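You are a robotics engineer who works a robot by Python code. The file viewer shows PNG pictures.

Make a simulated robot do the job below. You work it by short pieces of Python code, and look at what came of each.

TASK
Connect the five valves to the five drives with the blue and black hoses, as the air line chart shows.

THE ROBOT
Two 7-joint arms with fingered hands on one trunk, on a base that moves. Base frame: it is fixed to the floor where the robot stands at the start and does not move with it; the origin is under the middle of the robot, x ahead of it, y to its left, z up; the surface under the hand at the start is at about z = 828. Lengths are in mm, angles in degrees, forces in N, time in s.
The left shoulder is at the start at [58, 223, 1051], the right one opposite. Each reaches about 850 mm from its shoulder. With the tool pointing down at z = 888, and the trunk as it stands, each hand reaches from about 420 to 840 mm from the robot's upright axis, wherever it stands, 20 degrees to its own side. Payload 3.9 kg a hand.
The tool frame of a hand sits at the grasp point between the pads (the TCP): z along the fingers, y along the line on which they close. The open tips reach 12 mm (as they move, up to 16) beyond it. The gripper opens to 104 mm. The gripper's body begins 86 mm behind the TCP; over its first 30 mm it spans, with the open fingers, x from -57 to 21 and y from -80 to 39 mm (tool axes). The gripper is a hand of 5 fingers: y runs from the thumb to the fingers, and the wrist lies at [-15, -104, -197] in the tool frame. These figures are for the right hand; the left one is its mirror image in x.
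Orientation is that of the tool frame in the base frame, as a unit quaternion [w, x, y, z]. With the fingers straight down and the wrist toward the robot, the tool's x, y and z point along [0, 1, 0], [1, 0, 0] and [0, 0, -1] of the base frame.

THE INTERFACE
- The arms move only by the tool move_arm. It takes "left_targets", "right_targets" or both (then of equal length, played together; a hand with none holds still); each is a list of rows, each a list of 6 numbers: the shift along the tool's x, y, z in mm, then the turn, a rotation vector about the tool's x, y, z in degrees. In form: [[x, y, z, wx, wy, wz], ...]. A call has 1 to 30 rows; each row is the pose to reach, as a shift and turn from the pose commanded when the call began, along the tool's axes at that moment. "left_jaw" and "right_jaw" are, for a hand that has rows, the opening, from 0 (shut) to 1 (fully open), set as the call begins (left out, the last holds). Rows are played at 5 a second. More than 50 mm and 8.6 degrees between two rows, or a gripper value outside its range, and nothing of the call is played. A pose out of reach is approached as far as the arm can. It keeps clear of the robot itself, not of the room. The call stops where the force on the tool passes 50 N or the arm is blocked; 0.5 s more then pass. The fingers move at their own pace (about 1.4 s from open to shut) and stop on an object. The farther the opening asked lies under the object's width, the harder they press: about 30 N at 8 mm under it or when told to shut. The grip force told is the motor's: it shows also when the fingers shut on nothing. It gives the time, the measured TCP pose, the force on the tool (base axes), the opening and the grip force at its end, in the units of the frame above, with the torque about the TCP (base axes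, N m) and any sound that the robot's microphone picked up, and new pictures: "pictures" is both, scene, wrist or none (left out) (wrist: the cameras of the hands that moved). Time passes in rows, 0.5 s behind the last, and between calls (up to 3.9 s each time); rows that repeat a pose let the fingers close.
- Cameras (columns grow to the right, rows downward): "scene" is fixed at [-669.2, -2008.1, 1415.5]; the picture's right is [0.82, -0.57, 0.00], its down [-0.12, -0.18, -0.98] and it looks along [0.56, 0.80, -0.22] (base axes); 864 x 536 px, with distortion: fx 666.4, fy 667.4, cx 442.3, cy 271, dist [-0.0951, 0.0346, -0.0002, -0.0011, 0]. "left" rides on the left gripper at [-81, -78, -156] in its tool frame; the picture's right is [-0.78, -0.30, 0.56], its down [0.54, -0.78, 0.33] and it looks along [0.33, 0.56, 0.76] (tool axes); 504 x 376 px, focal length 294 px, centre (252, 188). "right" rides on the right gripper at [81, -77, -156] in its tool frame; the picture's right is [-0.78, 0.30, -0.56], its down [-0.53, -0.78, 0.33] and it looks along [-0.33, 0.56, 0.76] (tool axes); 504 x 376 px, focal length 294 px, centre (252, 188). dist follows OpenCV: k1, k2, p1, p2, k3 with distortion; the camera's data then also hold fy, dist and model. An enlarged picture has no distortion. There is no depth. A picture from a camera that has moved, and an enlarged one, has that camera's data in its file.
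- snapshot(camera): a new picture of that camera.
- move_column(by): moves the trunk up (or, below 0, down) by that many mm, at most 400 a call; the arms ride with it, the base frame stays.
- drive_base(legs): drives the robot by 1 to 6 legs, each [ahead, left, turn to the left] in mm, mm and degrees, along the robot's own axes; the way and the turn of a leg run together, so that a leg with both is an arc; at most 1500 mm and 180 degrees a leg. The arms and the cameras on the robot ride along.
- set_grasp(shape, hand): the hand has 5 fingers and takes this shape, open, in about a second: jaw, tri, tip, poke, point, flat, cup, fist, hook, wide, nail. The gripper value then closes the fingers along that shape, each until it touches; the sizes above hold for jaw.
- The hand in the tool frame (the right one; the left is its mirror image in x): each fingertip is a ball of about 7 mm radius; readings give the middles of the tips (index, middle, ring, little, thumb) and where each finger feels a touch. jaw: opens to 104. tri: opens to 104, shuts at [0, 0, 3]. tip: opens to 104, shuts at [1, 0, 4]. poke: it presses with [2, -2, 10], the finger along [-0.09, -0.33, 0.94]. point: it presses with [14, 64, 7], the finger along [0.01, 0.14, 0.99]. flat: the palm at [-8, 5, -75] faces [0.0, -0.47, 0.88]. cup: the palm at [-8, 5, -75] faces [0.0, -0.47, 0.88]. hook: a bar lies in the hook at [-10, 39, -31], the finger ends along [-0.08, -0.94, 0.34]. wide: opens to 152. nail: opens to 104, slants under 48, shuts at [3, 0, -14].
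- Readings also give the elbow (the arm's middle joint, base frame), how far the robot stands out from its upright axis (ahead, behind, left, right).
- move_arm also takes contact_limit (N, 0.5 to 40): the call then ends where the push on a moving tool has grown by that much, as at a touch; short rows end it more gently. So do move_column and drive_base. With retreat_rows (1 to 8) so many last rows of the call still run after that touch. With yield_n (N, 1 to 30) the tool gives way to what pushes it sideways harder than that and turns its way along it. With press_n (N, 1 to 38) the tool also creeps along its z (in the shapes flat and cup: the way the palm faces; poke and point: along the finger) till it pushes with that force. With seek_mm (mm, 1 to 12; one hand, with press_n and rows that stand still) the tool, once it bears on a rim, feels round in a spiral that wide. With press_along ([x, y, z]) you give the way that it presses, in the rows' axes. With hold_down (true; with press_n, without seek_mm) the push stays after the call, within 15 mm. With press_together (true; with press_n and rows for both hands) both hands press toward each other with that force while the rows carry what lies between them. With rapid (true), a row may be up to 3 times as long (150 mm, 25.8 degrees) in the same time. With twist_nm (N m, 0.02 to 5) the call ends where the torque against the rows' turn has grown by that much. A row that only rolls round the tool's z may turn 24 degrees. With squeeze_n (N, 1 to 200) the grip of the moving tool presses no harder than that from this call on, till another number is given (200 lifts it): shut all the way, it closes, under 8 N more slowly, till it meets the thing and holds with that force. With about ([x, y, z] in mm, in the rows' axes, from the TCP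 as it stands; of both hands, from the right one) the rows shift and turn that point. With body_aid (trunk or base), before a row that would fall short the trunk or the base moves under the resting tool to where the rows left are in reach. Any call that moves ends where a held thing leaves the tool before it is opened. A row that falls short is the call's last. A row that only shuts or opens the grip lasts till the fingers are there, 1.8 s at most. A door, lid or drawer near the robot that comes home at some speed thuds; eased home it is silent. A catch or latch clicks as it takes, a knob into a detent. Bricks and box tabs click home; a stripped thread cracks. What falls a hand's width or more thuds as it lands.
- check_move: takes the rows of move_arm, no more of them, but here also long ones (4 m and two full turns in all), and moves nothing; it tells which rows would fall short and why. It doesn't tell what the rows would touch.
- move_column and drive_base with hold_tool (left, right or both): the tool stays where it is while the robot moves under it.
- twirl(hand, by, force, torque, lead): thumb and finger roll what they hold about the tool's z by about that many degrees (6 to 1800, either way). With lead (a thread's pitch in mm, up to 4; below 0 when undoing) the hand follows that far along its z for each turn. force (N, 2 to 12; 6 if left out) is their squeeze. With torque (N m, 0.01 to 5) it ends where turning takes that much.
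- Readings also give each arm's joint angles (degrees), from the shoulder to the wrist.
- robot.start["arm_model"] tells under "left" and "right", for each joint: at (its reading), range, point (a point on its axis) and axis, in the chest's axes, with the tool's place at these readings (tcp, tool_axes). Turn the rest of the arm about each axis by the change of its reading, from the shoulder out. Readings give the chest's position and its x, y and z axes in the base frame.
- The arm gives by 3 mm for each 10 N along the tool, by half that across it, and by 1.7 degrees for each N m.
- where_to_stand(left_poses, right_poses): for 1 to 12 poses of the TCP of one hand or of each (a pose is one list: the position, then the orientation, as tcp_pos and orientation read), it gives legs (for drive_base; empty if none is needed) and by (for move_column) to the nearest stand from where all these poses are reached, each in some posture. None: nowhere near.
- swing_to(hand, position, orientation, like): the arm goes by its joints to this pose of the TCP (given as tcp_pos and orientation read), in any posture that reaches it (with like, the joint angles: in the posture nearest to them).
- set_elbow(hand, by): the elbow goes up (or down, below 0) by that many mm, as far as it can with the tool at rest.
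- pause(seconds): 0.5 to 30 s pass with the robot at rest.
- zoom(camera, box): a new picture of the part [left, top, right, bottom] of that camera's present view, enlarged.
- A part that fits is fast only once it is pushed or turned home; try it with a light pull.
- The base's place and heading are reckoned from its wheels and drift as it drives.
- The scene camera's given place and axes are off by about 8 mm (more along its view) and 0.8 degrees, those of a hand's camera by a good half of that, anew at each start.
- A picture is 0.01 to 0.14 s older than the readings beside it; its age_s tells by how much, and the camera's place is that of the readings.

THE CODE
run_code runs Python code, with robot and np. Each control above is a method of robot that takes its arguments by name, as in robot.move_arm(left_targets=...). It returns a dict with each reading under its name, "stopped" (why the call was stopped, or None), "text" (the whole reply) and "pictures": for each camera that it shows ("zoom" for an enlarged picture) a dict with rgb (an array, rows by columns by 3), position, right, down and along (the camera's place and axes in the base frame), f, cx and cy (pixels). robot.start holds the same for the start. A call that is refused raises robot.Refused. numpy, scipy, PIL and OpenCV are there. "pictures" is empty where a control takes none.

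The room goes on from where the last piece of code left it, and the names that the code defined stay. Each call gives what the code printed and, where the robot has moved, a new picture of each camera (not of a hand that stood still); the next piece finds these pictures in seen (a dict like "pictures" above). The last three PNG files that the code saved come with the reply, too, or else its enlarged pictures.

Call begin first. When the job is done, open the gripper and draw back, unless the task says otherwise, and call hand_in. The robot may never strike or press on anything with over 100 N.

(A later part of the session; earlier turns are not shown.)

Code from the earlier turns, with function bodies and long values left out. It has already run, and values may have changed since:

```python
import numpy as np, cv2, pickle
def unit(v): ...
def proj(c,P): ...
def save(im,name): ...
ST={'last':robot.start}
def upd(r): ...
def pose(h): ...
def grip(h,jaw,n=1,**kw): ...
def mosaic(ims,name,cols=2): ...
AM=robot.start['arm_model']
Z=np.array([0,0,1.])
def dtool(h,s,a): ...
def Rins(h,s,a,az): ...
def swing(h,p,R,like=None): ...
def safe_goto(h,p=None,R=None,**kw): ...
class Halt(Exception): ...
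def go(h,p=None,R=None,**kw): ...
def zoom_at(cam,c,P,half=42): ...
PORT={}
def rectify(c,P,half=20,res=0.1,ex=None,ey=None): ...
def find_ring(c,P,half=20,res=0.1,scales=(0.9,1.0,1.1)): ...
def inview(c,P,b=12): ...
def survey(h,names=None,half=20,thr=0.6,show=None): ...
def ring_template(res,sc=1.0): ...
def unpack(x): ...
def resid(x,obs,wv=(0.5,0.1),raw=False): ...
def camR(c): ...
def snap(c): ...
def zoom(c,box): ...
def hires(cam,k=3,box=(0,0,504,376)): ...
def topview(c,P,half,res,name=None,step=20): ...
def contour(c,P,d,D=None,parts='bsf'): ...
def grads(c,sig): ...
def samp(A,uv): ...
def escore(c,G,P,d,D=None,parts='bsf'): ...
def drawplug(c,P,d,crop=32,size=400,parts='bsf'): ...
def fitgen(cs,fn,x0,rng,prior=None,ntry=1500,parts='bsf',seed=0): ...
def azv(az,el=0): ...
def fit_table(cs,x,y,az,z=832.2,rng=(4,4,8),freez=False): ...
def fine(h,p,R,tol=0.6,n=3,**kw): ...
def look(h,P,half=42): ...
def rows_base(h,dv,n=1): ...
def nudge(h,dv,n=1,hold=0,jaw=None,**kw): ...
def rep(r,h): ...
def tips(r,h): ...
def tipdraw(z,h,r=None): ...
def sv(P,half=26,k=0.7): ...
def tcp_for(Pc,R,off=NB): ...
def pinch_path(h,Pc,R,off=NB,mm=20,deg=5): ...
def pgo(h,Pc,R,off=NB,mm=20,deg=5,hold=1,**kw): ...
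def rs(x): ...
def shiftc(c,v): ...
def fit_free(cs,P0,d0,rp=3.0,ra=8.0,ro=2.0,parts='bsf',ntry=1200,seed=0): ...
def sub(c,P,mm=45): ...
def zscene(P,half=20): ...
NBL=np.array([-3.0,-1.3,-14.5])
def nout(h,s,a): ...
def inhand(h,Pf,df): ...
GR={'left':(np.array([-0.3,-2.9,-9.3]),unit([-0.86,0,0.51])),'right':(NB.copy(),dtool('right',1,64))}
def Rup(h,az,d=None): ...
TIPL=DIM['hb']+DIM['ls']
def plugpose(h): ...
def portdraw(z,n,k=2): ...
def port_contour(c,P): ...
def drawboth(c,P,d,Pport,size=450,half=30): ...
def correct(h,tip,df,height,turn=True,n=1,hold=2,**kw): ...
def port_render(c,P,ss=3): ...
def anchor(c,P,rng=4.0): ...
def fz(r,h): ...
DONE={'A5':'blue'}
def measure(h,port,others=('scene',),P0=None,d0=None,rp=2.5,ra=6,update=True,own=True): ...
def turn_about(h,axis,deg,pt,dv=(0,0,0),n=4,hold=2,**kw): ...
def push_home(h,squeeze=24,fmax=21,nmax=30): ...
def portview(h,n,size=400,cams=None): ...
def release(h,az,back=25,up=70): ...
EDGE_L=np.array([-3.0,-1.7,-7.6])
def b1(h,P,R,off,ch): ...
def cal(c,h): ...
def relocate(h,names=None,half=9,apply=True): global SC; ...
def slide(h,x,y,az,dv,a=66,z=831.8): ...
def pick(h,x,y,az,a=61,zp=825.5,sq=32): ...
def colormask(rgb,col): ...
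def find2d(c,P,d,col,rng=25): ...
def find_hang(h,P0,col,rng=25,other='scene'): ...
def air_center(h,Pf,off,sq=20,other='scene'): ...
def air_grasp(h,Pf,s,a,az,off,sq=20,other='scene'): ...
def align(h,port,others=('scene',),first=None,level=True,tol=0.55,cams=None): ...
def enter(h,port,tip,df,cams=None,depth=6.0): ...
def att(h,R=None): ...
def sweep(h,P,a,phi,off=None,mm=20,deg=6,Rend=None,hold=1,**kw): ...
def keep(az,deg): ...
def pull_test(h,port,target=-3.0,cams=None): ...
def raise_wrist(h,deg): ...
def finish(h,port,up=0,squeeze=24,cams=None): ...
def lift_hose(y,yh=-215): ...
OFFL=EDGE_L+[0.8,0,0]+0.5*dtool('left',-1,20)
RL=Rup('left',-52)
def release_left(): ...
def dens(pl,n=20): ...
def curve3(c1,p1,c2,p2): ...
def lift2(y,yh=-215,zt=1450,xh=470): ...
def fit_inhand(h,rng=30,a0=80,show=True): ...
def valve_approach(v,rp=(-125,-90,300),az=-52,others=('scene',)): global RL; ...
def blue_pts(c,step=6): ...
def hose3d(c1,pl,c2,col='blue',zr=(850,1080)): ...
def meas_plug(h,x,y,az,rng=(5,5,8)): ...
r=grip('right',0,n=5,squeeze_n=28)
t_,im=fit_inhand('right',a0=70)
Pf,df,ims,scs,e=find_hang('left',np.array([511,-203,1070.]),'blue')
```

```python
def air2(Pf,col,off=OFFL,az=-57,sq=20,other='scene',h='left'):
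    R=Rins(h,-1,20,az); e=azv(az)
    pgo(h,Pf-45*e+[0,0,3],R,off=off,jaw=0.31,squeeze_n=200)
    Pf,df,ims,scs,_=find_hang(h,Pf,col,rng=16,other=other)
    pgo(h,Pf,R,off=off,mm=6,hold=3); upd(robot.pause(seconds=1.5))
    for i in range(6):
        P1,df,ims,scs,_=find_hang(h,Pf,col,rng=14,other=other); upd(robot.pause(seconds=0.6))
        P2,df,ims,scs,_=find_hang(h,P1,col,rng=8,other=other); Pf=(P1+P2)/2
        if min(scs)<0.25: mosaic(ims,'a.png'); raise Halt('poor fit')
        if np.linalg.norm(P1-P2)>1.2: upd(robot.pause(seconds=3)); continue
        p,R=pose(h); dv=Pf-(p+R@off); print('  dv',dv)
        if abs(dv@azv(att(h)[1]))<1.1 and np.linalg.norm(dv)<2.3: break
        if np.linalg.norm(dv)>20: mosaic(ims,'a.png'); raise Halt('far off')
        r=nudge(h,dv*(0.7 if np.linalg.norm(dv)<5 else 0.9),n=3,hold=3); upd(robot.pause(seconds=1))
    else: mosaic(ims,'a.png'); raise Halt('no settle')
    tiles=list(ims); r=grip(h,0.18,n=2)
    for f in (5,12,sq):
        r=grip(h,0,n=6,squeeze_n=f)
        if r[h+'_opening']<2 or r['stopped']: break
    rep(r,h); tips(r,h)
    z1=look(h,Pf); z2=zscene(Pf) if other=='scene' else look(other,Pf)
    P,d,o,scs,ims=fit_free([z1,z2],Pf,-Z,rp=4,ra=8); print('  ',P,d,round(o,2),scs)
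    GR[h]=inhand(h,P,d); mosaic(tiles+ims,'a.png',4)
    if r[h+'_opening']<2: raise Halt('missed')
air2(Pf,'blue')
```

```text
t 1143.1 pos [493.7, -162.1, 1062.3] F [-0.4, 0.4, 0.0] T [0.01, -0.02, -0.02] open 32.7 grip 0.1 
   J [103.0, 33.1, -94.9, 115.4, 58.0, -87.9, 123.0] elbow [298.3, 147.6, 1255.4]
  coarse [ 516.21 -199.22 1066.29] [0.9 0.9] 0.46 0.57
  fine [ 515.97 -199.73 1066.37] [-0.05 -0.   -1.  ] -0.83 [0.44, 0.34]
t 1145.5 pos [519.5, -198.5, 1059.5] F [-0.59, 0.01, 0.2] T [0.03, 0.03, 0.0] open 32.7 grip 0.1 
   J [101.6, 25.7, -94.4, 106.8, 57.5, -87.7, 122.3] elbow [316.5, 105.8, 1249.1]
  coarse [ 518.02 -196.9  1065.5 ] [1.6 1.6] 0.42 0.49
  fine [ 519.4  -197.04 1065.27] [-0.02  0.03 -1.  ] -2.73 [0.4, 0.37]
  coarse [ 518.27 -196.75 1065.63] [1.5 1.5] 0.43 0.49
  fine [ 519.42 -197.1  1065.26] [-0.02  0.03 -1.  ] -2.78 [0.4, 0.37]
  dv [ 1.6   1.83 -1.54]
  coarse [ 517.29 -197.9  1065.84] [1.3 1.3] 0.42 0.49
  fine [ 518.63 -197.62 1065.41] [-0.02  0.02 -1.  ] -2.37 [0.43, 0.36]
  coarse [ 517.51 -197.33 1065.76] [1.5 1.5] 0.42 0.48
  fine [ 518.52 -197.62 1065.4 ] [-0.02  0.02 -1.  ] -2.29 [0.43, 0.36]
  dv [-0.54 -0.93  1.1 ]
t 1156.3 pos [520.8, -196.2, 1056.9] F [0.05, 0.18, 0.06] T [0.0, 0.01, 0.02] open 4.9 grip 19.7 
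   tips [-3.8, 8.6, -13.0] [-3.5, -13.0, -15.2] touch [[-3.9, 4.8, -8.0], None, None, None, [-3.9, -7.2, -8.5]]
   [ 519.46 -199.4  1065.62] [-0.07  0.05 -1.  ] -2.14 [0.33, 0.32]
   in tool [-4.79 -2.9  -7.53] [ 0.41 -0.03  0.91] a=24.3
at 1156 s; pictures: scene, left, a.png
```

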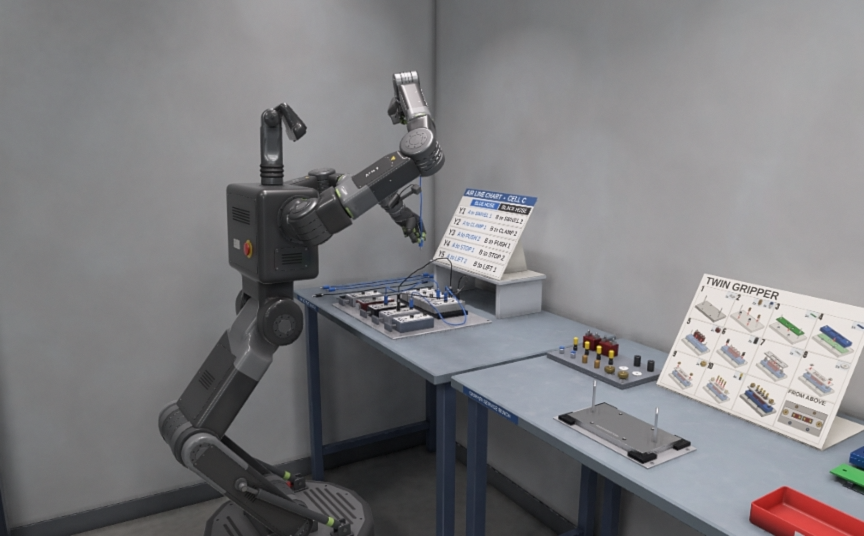

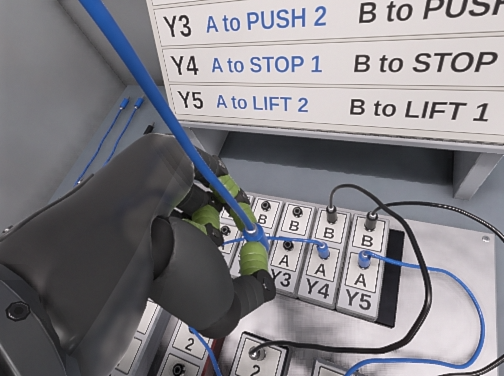

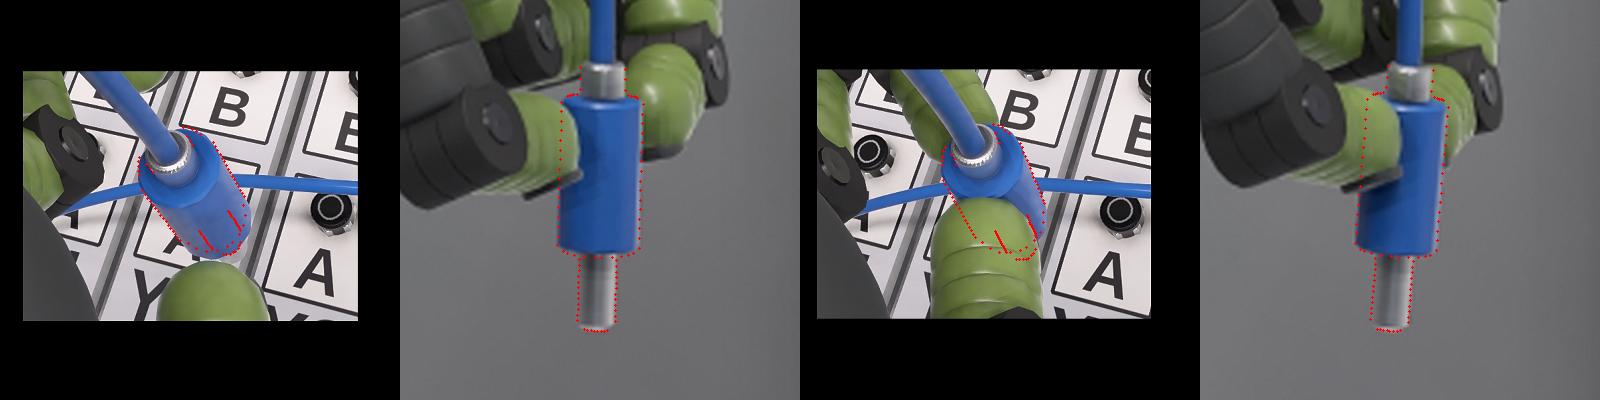

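```python
sweep('right',[455,-290,1320],61,20)
def valve_approach(v,rp=(-120,-115,290),az=-52,others=('scene','right'),side=(10,12)):
    global RL
    RL=Rup('left',az); Pv=PORT[v]; sx,sy=side
    pgo('left',Pv+[sx*0.5,45,150],RL,off=GR['left'][0])
    sweep('right',Pv+np.array(rp)+[0,0,50],61,15)
    pgo('left',Pv+[sx,sy+10,90],RL,off=GR['left'][0],mm=12,contact_limit=4)
    sweep('right',Pv+np.array(rp)+[sx*0.5,0,0],61,15)
    pgo('left',Pv+[sx,sy,TIPL+13],RL,off=GR['left'][0],mm=10,contact_limit=4)
    c1=snap('left')
    pgo('left',Pv+[0,0,TIPL+9],RL,off=GR['left'][0],mm=5,hold=2,contact_limit=4)
    save(c1['rgb'],'b.png')
    m=measure('left',v,others=others,rp=3.5,ra=8); mosaic(m[2]+portview('left',v,450,cams=('left',)+tuple(others)),'a.png',1+len(others)); return m
GR['left']=(GR['left'][0],unit([0.39,0.0,0.92]))
m=valve_approach('A3',side=(48,20))
```

```text
t 1159.1 pos [467.6, -281.8, 1318.2] F [1.0, 0.4, 0.8] T [0.0, 0.01, 0.02] open 3.9 grip 12.4 
   J [110.3, 45.7, -70.1, 108.6, 103.0, -50.1, -59.3] elbow [246.2, -685.4, 1286.2]
t 1160.8 pos [602.5, -126.3, 1020.1] F [-0.4, 1.5, 0.4] T [-0.03, 0.0, -0.02] open 5.0 grip 19.9 
   J [94.8, 31.9, -95.8, 94.9, 50.2, -75.4, 115.4] elbow [304.3, 140.1, 1220.0]
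t 1162.4 pos [467.9, -284.9, 1214.2] F [-0.2, 0.2, -0.3] T [0.0, 0.01, 0.0] open 3.9 grip 12.2 
   J [102.4, 51.2, -78.8, 122.2, 80.4, -39.5, -43.9] elbow [231.0, -707.0, 1253.7]
t 1166.2 pos [623.5, -142.3, 958.5] F [0.1, -0.1, -0.2] T [0.01, 0.0, -0.01] open 4.6 grip 20.0 
   J [89.3, 26.6, -99.2, 86.5, 45.6, -69.6, 118.0] elbow [317.4, 113.2, 1188.1]
t 1167.1 pos [491.4, -285.0, 1168.3] F [-0.6, 0.4, -0.1] T [-0.03, -0.01, 0.01] open 3.9 grip 12.8 
   J [96.2, 50.6, -81.1, 120.0, 75.6, -35.0, -46.0] elbow [239.2, -702.0, 1222.9]
t 1169.9 pos [626.1, -150.4, 908.7] F [0.1, 0.4, -0.9] T [0.0, -0.01, 0.0] open 4.6 grip 19.9 
   J [84.1, 23.7, -101.0, 82.2, 41.0, -66.2, 120.8] elbow [321.2, 97.5, 1157.9]
t 1173.1 pos [575.8, -170.5, 901.9] F [0.3, -0.23, 0.08] T [0.01, 0.0, -0.02] open 4.6 grip 20.3 
   J [83.2, 24.7, -101.8, 92.8, 37.4, -73.1, 128.5] elbow [318.4, 102.9, 1160.9]
  meas tip [-4.37  0.48  5.78] dir [-0.12 -0.05 -0.99] off -0.55 [0.28, 0.33, 0.11] anch [(0.66, array([ 2.5, -1.2,  0.3])), (0.52, array([0.2, 0.3, 1.3])), (0.52, array([ 0.3, -2.4, -1.6]))] | tool [-6.17 -1.23 -5.27] a=24.6
at 1173 s; pictures: scene, right, left, b.png, a.png
```

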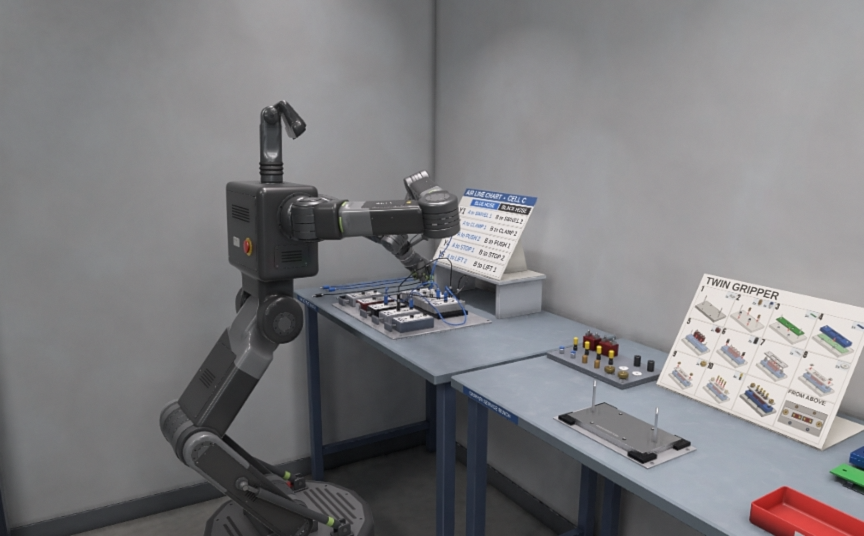

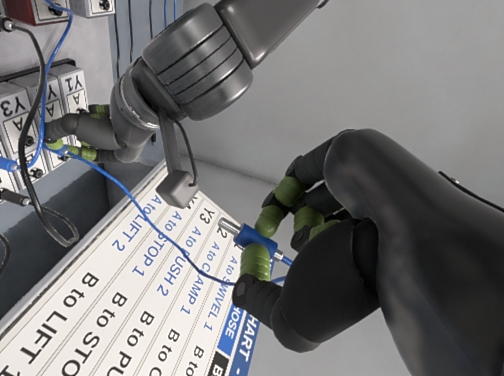

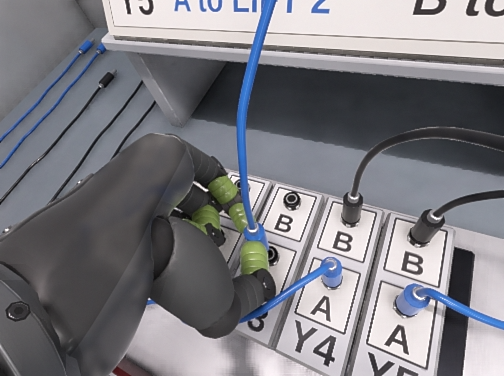

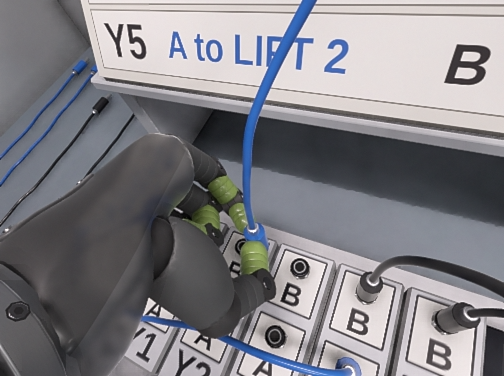

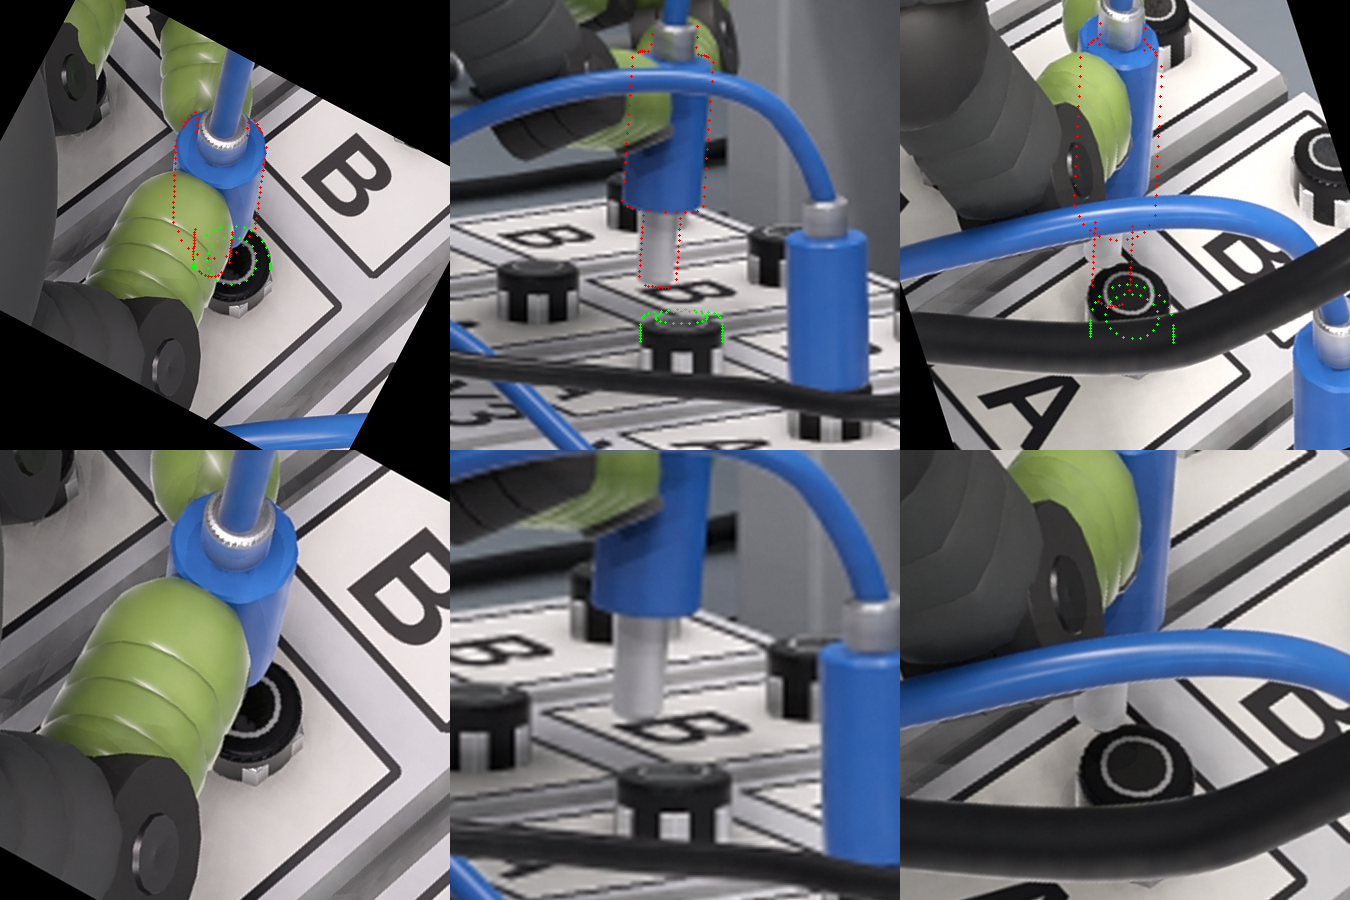

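```python
ANC={'scene':np.array([0.05,0.1,0.35]),'right':np.array([1.2,0.2,1.0]),'left':np.array([1.8,-0.8,0.2])}
def measure(h,port,others=('scene',),P0=None,d0=None,rp=2.5,ra=6,update=True,thr=0.62,ro=0.7):
    Pf,df=plugpose(h) if P0 is None else (P0,d0); Pt=PORT[port]; Pm=(Pf+Pt)/2
    cs=[];info=[]; ext=np.linalg.norm(Pf-Pt)/2+20
    for k in (h,)+tuple(others):
        if k=='scene': z=zscene(Pm,max(18,ext*0.55))
        else:
            c0=snap(k); z=zoom_at(k,c0,Pm,max(42,ext*294/((Pm-c0['position'])@c0['along'])*(1.0 if k==h else 1.1)))
        z2,s,sh=anchor(z,Pt)
        if s<(0.72 if k=='scene' else thr):
            sh=ANC[k]; z2=shiftc(z,sh)
            for nb in sorted((n for n in PORT if n not in DONE and n!=port),key=lambda n:np.linalg.norm(PORT[n]-Pt))[:4]:
                if k=='scene': zz=zscene(PORT[nb],14)
                elif inview(c0,PORT[nb]): zz=zoom_at(k,c0,PORT[nb],42)
                else: continue
                _,s2,sh2=anchor(zz,PORT[nb])
                if s2>0.74 and np.linalg.norm(PORT[nb]-Pt)<100: sh=sh2; z2=shiftc(z,sh); s=-s2; ANC[k]=sh; break
        else: ANC[k]=sh
        cs.append(z2); info.append((round(s,2),sh))
    Pf=Pf-info[0][1]
    Pf,df,off,scs,_=fit_free(cs,Pf,df,rp=rp,ra=ra,ro=ro)
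    tip=Pf+TIPL*df-Pt; p,R=pose(h); o=R.T@(Pf+info[0][1]-p); d=R.T@df
    print('  meas tip',tip,'dir',df,'off %.2f'%off,scs,'anch',[(s,np.round(sh,1)) for s,sh in info],'| tool',o,'a=%.1f'%np.degrees(np.arctan2(abs(d[0]),d[2])))
    if update: GR[h]=(o,d)
    return tip,df,[drawboth(c,Pf,df,Pt,half=max(30,ext)) for c in cs],scs,[i[0] for i in info]
m=measure('left','A3',others=('scene','right'),rp=3.5,ra=8); mosaic(m[2],'a.png',3)
```

```text
meas tip [-4.76  1.2   6.87] dir [-0.11 -0.01 -0.99] off 0.18 [0.25, 0.32, 0.14] anch [(0.66, array([ 2.5, -1.3,  0.3])), (-0.8, array([0. , 0.1, 0.3])), (0.52, array([1.2, 0.2, 1. ]))] | tool [-6.45 -1.89 -6.38] a=26.1
at 1173 s; pictures: a.png
```

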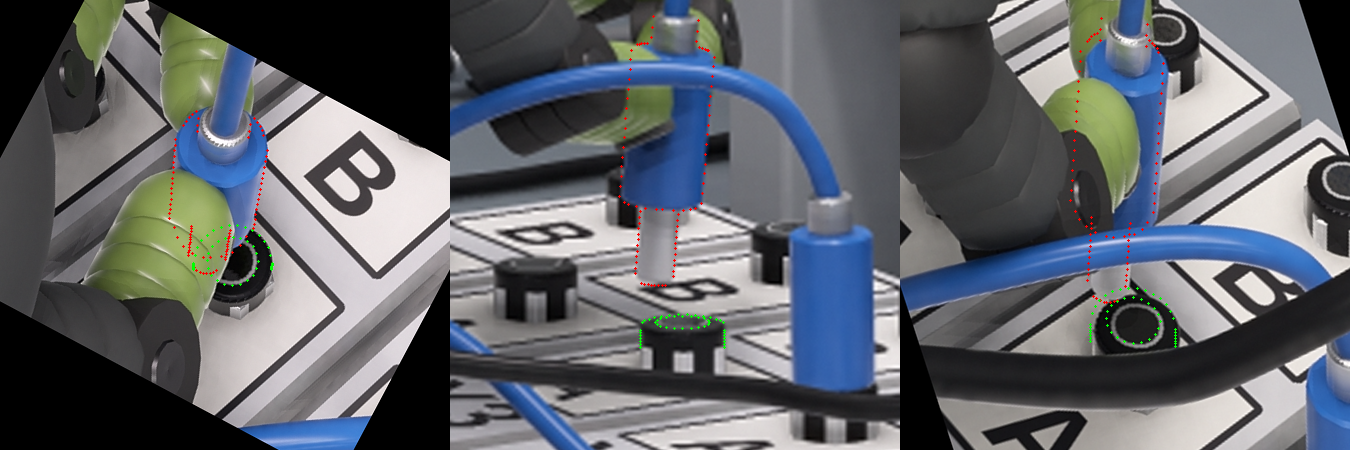

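```python
r=correct('left',np.array([-4.3,1.6,7.0]),unit(m[1]*[0.8,0.8,1]),3.5,turn=True,n=2,contact_limit=4); rep(r,'left')
m=measure('left','A3',others=('scene','right'),rp=2,ra=5); mosaic(m[2]+portview('left','A3',450,cams=('left','scene','right')),'a.png',3)
```

```text
t 1174.3 pos [579.8, -173.9, 899.9] F [0.61, 0.17, -0.4] T [0.0, 0.03, 0.04] open 4.6 grip 19.7 
  meas tip [ 0.37 -0.47  4.19] dir [-0.02  0.01 -1.  ] off 0.12 [0.26, 0.34, 0.19] anch [(-0.92, array([ 1.9, -0.3,  1.1])), (-0.81, array([0. , 0.1, 0.3])), (0.53, array([1.2, 0.2, 1. ]))] | tool [-4.35 -1.29 -7.58] a=26.2
at 1175 s; pictures: scene, left, a.png
```

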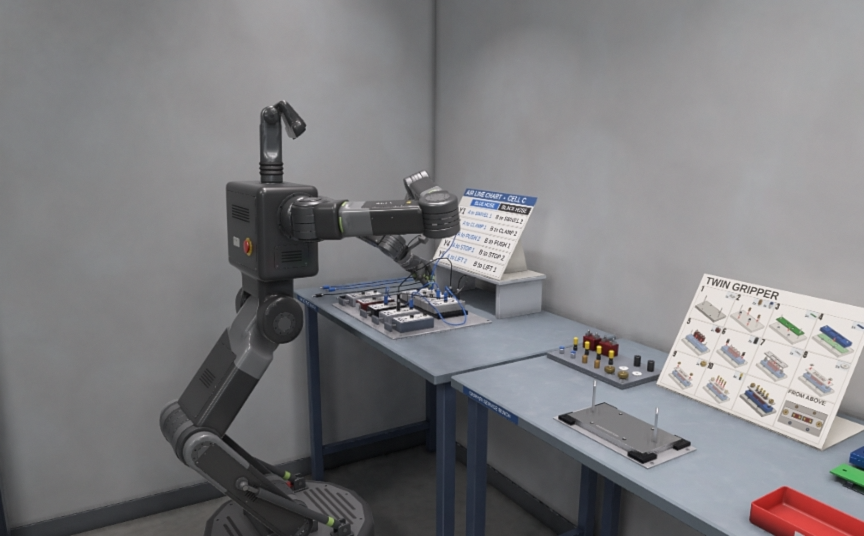

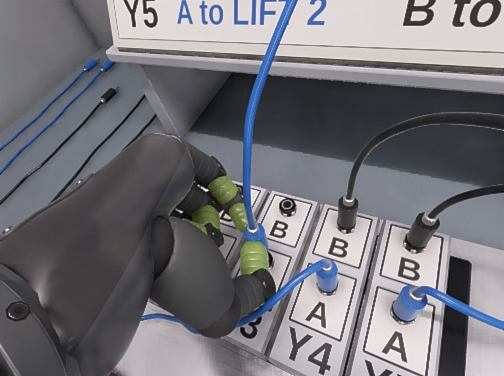

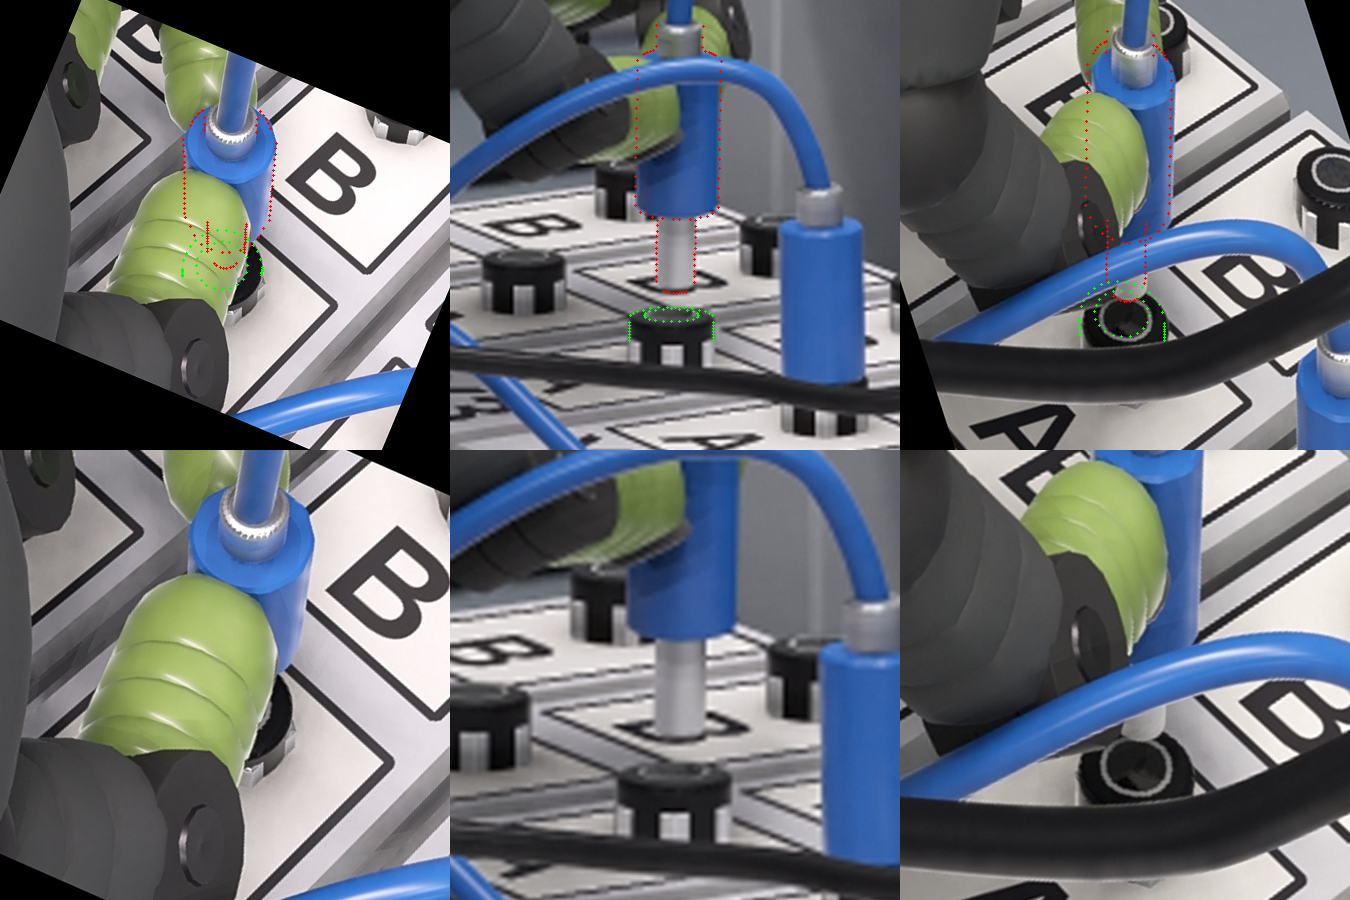

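```python
r=nudge('left',[-1.6,-0.9,-1.8],n=1,hold=3); rep(r,'left')
def close(n,cams,size=600,half=14,dz=3):
    Pm=PORT[n]+[0,0,dz]; out=[]
    for k in cams:
        z=zscene(Pm,12) if k=='scene' else look(k,Pm,42)
        u0=proj(z,Pm); sc=z['f']/((Pm-z['position'])@z['along']); kk=size/(2*half*sc)
        up=proj(z,Pm+Z)-u0; ang=np.arctan2(up[0],-up[1]); Rm=np.array([[np.cos(ang),np.sin(ang)],[-np.sin(ang),np.cos(ang)]])*kk
        im=cv2.warpAffine(z['rgb'],np.c_[Rm,size/2-Rm@u0],(size,size),flags=cv2.INTER_CUBIC)
        v=Pm-z['position']; cv2.putText(im,'%s az %.0f el %.0f %.1fpx/mm'%(k,np.degrees(np.arctan2(v[1],v[0])),np.degrees(np.arctan2(-v[2],np.hypot(*v[:2]))),size/2/half),(5,20),0,0.6,(255,0,0),2); out.append(im)
    return out
mosaic(close('A3',('left','scene','right')),'a.png',3)
```

```text
t 1175.8 pos [578.5, -174.2, 897.7] F [0.25, 0.13, 0.05] T [0.0, 0.01, 0.0] open 4.6 grip 20.3
at 1176 s; pictures: scene, a.png
```

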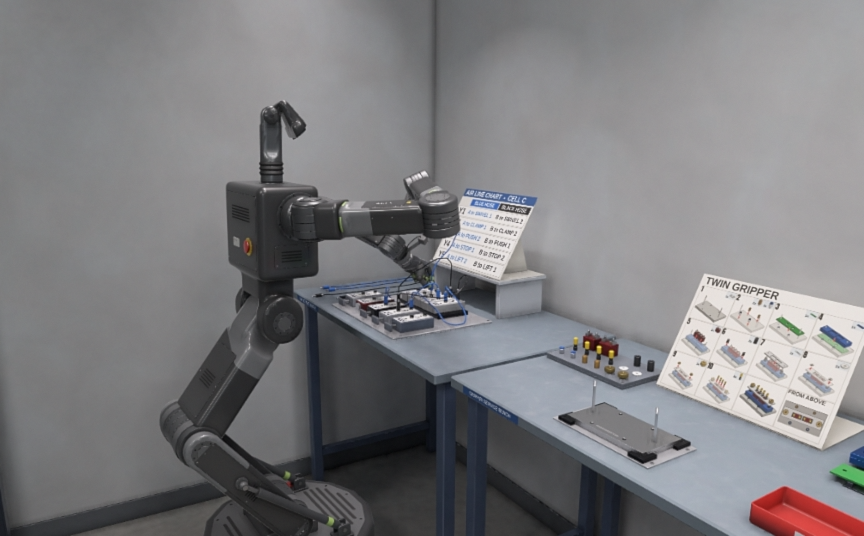

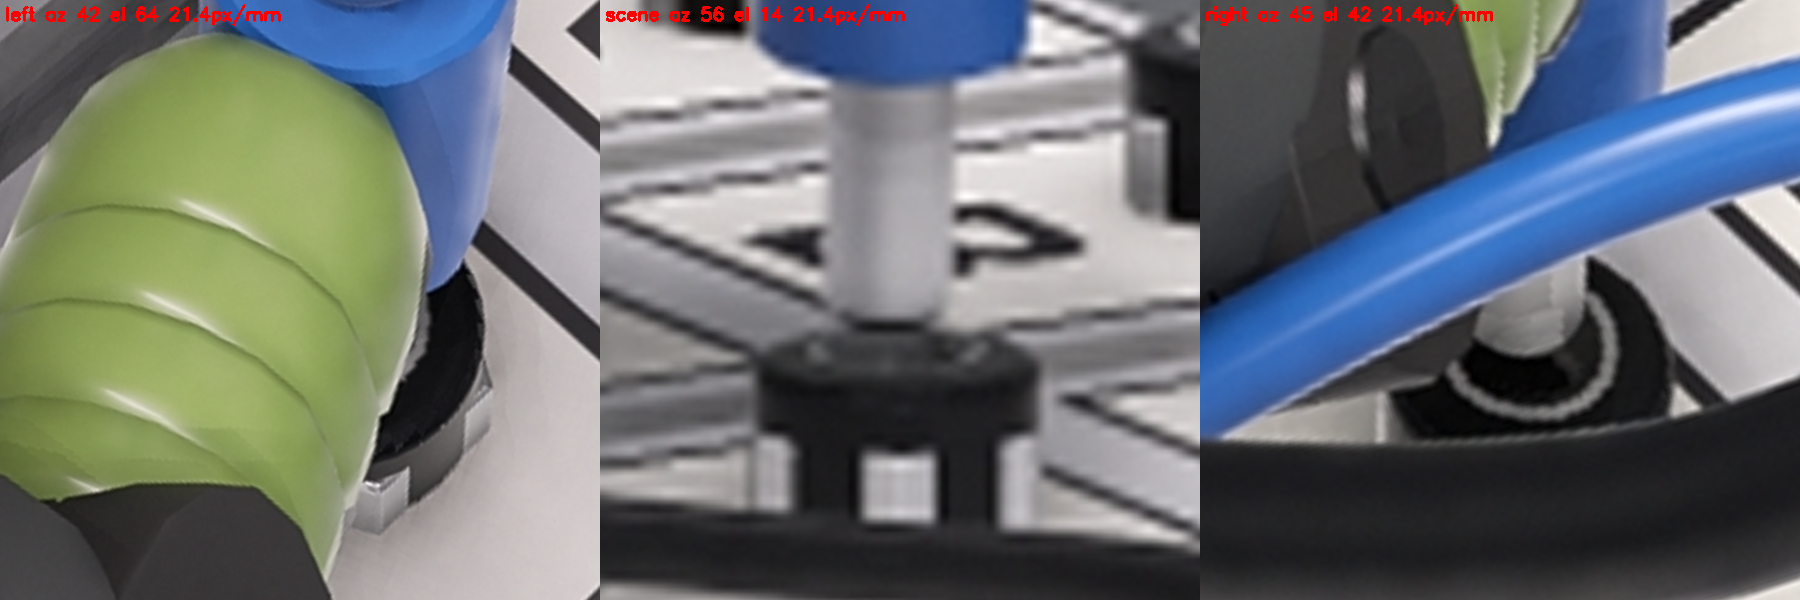

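```python
ims=enter('left','A3',np.array([0.25,0.55,1.8]),unit([-0.02,0.0,-1]),cams=('left','scene','right')); mosaic(ims,'a.png',3)
```

```text
enter 0.2:0.5,-0.1,0.3 | 2.2:1.1,0.5,0.2 | 4.2:0.8,0.3,1.8 | 6.0:1.0,0.3,4.0
   tips [-2.9, 9.0, -13.0] [-1.2, -11.1, -14.8] touch [[-3.9, 5.4, -7.9], None, None, None, [-4.2, -8.8, -8.9]]
at 1180 s; pictures: scene, left, a.png
```

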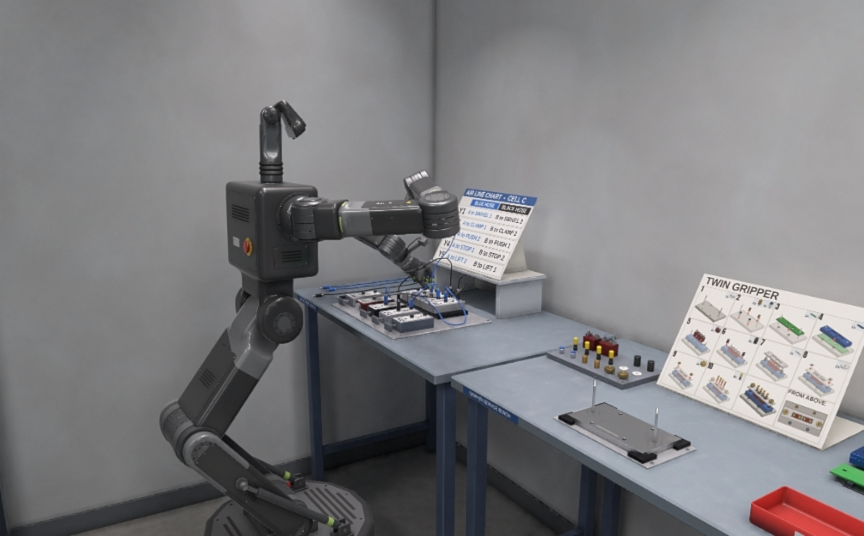

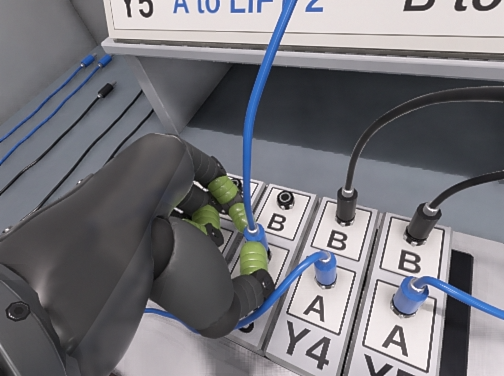

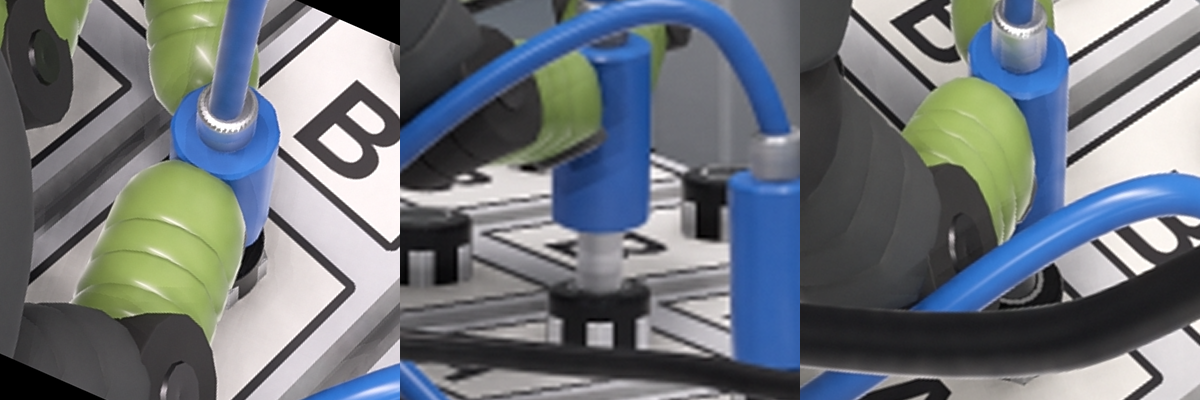

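```python
sn=push_home('left',22); print(sn); mosaic(portview('left','A3',cams=('left','scene','right')),'a.png',3)
```

```text
push 891.4/1.6,0.6,5.2/4.4 | 889.4/0.2,1.6,6.8/5.0 | 889.2/-0.2,1.0,7.9/5.0 | 887.8/0.1,0.5,9.0/5.2 | 887.4/0.0,1.1,10.2/5.0 | 886.3/0.1,0.3,11.6/5.7 | 883.7/-0.8,1.8,11.7/5.7 | 882.8/0.1,1.1,9.8/5.8 | 881.8/-1.2,0.8,10.7/5.8 | heard: snap | 880.1/-0.3,0.3,9.8/5.7 | 880.0/0.0,0.8,12.0/5.8 | 879.8/0.4,0.8,13.6/6.2
   tips [-3.9, 8.7, -13.8] [-3.8, -11.9, -15.0] touch [[-5.4, 5.6, -7.2], None, None, None, [-6.7, -6.8, -8.9]]
True
at 1190 s; pictures: scene, left, a.png
```

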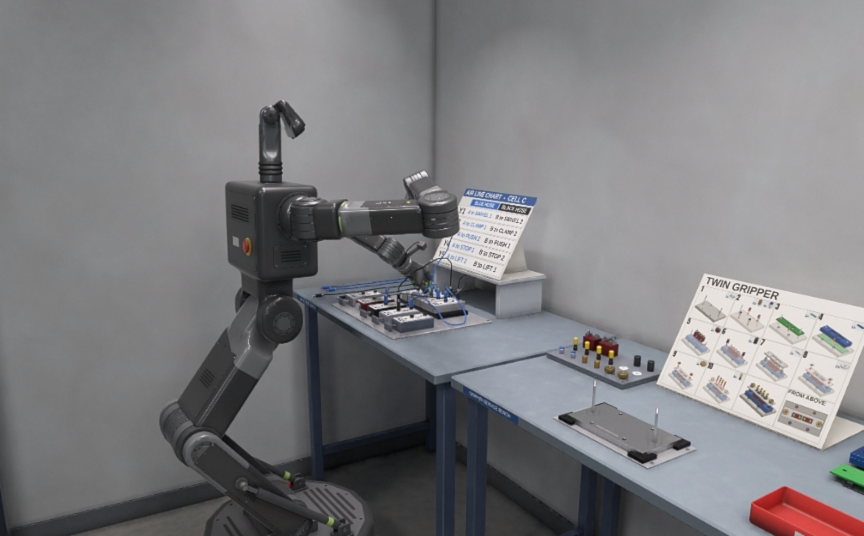

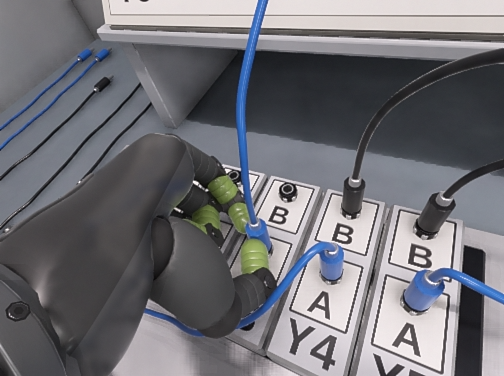

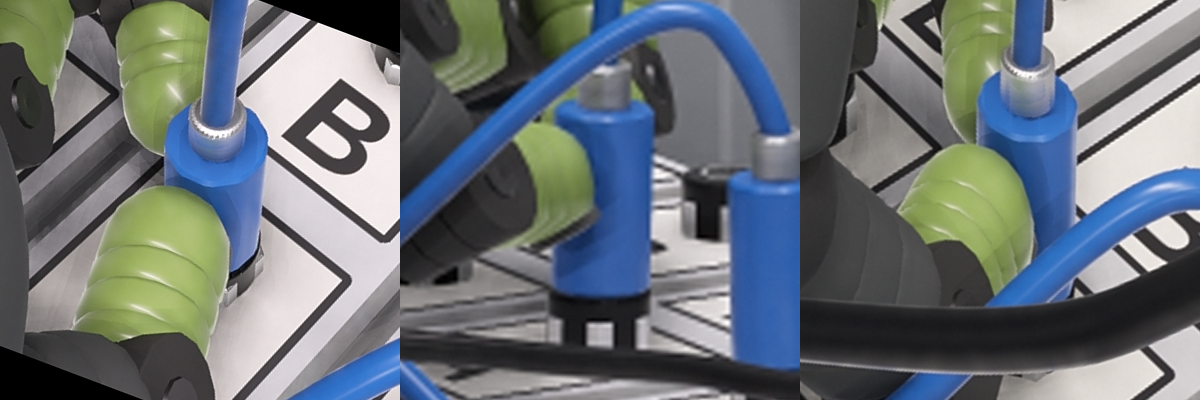

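```python
release_left(); DONE['A3']='blue'
sweep('left',[520,-10,1040],0,40,off=NBL); sweep('left',[490,-40,1010],57,-70,off=NBL,jaw=0.3)
c=snap('left'); print(c['position'])
t,im=fit_inhand('right',a0=85); GR['right']=(t[:3],dtool('right',1,t[3]))
p='PUSH2'
sweep('right',[440,-390,1080],66,5)
sweep('right',PORT[p]+[-10,-15,TIPL+70],66,-3,mm=10,contact_limit=5)
t,im=fit_inhand('right',a0=80); GR['right']=(t[:3],unit(dtool('right',1,t[3])+[0,np.tan(np.radians(t[4])),0]))
m=measure('right',p,others=('left',),rp=4,ra=12); mosaic(m[2]+[im],'a.png',3)
save(zoom('scene',[340,230,520,350])['rgb'],'b.png')
```

```text
t 1192.2 pos [578.7, -170.9, 880.2] F [-0.02, -0.07, 0.47] T [0.0, -0.01, -0.04] open 18.5 grip 0.1 
t 1193.7 pos [573.4, -149.9, 886.0] F [0.1, -0.2, 0.2] T [0.0, -0.01, 0.0] open 18.1 grip 0.0 
t 1195.5 pos [549.9, -98.4, 953.5] F [0.2, -0.1, 0.2] T [0.0, 0.0, 0.01] open 18.1 grip 0.0 
t 1199.2 pos [522.2, -8.7, 1027.2] F [0.1, 0.8, -0.1] T [-0.02, -0.01, -0.06] open 18.1 grip 0.0 
   J [99.3, 56.5, -97.7, 93.7, 104.2, -52.9, -16.3] elbow [214.0, 246.8, 1231.9]
t 1203.9 pos [493.5, -54.1, 1004.1] F [-0.6, 0.4, 0.5] T [-0.03, 0.03, 0.0] open 31.2 grip 0.0 
   J [71.1, 46.3, -69.2, 67.2, 139.7, -93.3, -160.1] elbow [245.4, 207.4, 1129.3]
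[ 506.7   142.79 1021.43]
  inhand [ 6.55 -3.27 -9.91 92.43 -8.98] 0.36
t 1206.4 pos [452.2, -386.5, 1079.1] F [-0.1, -0.9, 0.3] T [0.01, 0.0, -0.01] open 4.5 grip 12.6 
   J [75.7, 71.7, -79.6, 135.6, 40.7, -26.9, -29.0] elbow [134.4, -768.6, 1177.1]
t 1211.5 pos [440.4, -354.6, 967.0] F [0.4, -0.4, -0.3] T [-0.02, -0.02, 0.0] open 4.5 grip 12.5 
   J [46.0, 59.0, -74.0, 134.0, -3.8, -38.8, -6.9] elbow [150.1, -735.4, 1082.5]
  inhand [ 4.85 -2.98 -9.19 91.62 -8.57] 0.45
  meas tip [-21.54 -17.61  72.86] dir [-0.46 -0.13 -0.88] off -1.09 [0.45, 0.48] anch [(0.91, array([ 0.8, -0.7,  1. ])), (-0.78, array([ 0.5,  0.3, -1.4]))] | tool [  5.9   -3.99 -10.7 ] a=93.6
at 1211 s; pictures: scene, right, left, a.png, b.png
```

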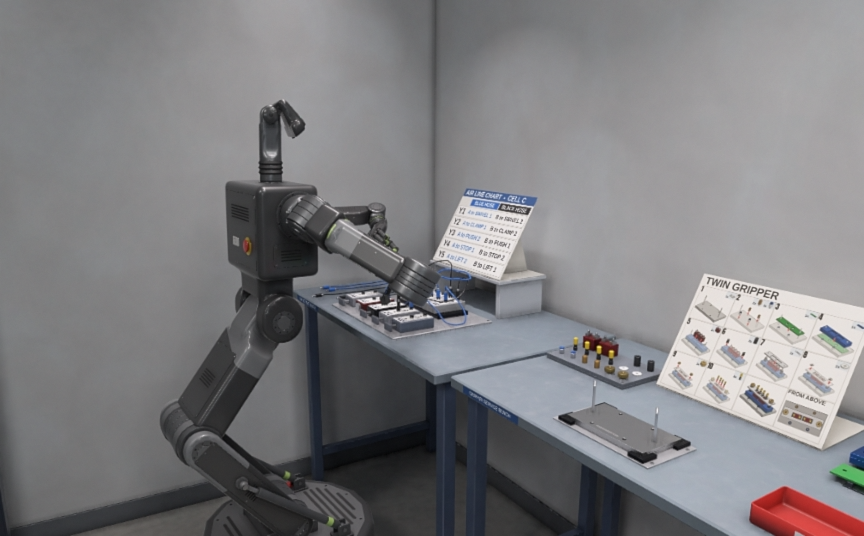

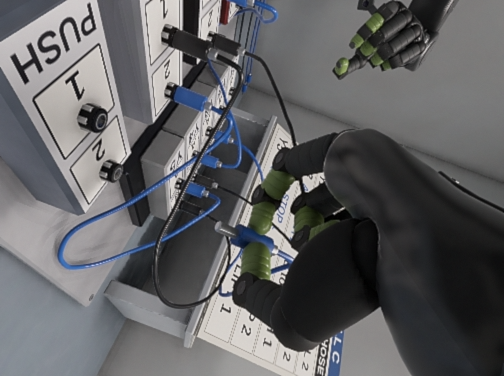

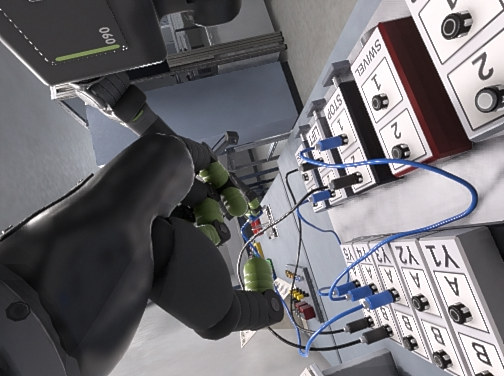

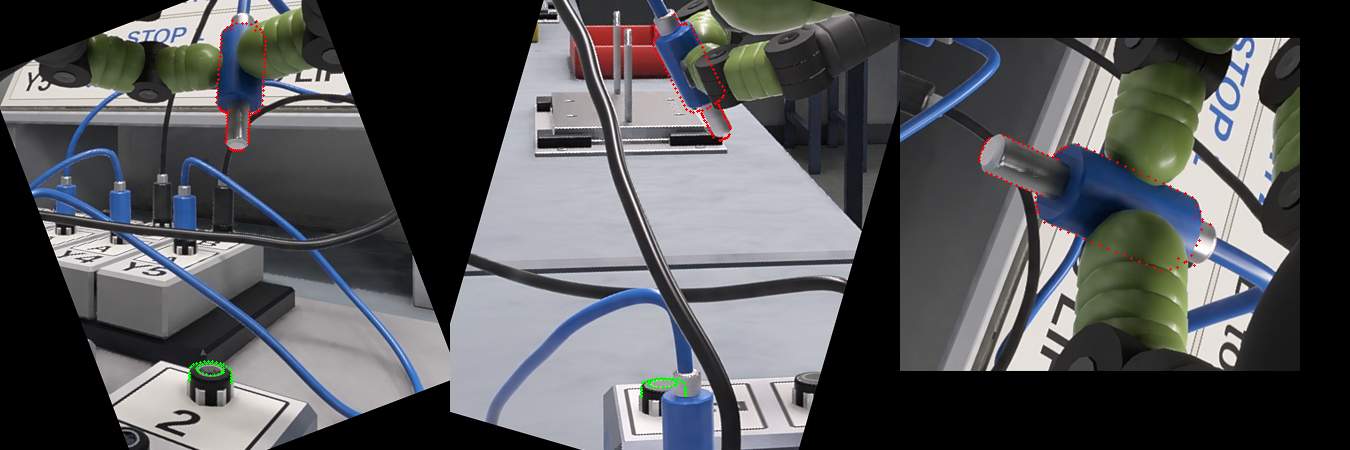

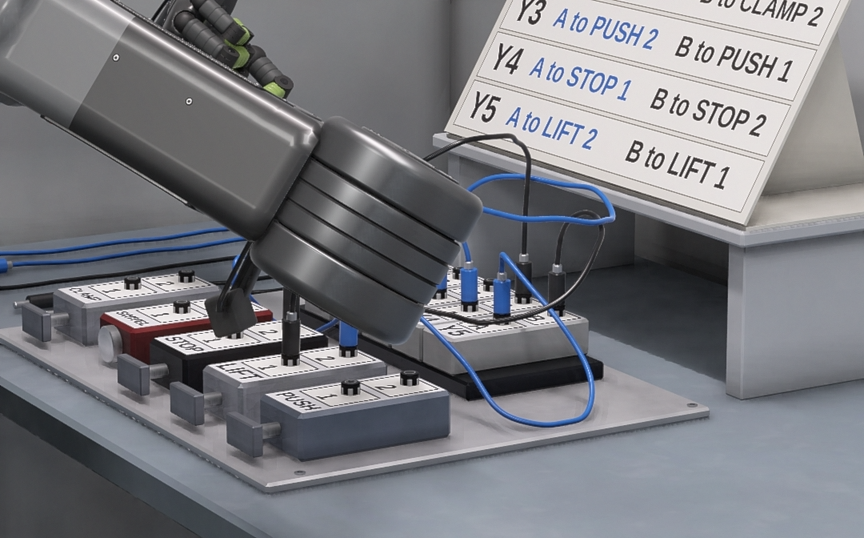

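```python
print(AM['right']['range'])
r=grip('right',0,n=4,squeeze_n=12); r=grip('right',0,n=4,squeeze_n=20); rep(r,'right'); tips(r,'right')
sweep('right',PORT[p]+[22,0,TIPL+30],62,-3,mm=8,contact_limit=4)
sweep('left',[540,-40,1030],57,-75,off=NBL)
m=measure('right',p,others=('left',),rp=4,ra=12); mosaic(m[2],'a.png',3)
```

```text
[[-66.0, 170.0], [-23.0, 147.0], [-147.0, 147.0], [2.0, 144.0], [-164.0, 164.0], [-115.0, 115.0], [-172.0, 172.0]]
t 1213.3 pos [440.4, -354.6, 967.2] F [-0.03, 0.12, -0.06] T [0.01, 0.03, 0.01] open 4.2 grip 9.3 
   tips [4.5, 8.3, -12.8] [4.2, -12.8, -15.4] touch [[2.4, 4.0, -8.8], None, None, None, [2.0, -7.2, -10.4]]
t 1215.9 pos [471.3, -340.0, 925.3] F [1.1, -0.5, 0.4] T [-0.02, 0.02, 0.01] open 4.2 grip 9.3 
   J [47.0, 52.7, -75.9, 123.8, -0.4, -35.4, -8.2] elbow [173.6, -710.5, 1062.2]
t 1217.5 pos [543.0, -53.6, 1024.4] F [-0.1, 0.3, -0.3] T [-0.02, -0.01, 0.01] open 31.2 grip 0.2 
   J [77.6, 31.3, -67.3, 40.1, 133.4, -109.1, -167.3] elbow [299.2, 140.4, 1150.6]
  meas tip [12.4  -0.08 31.29] dir [-0.39 -0.01 -0.92] off -1.15 [0.46, 0.49] anch [(0.9, array([ 1. , -0.7,  1.8])), (0.79, array([ 0.5,  0. , -0.5]))] | tool [ 4.05 -3.64 -9.81] a=84.9
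at 1218 s; pictures: scene, right, left, a.png
```

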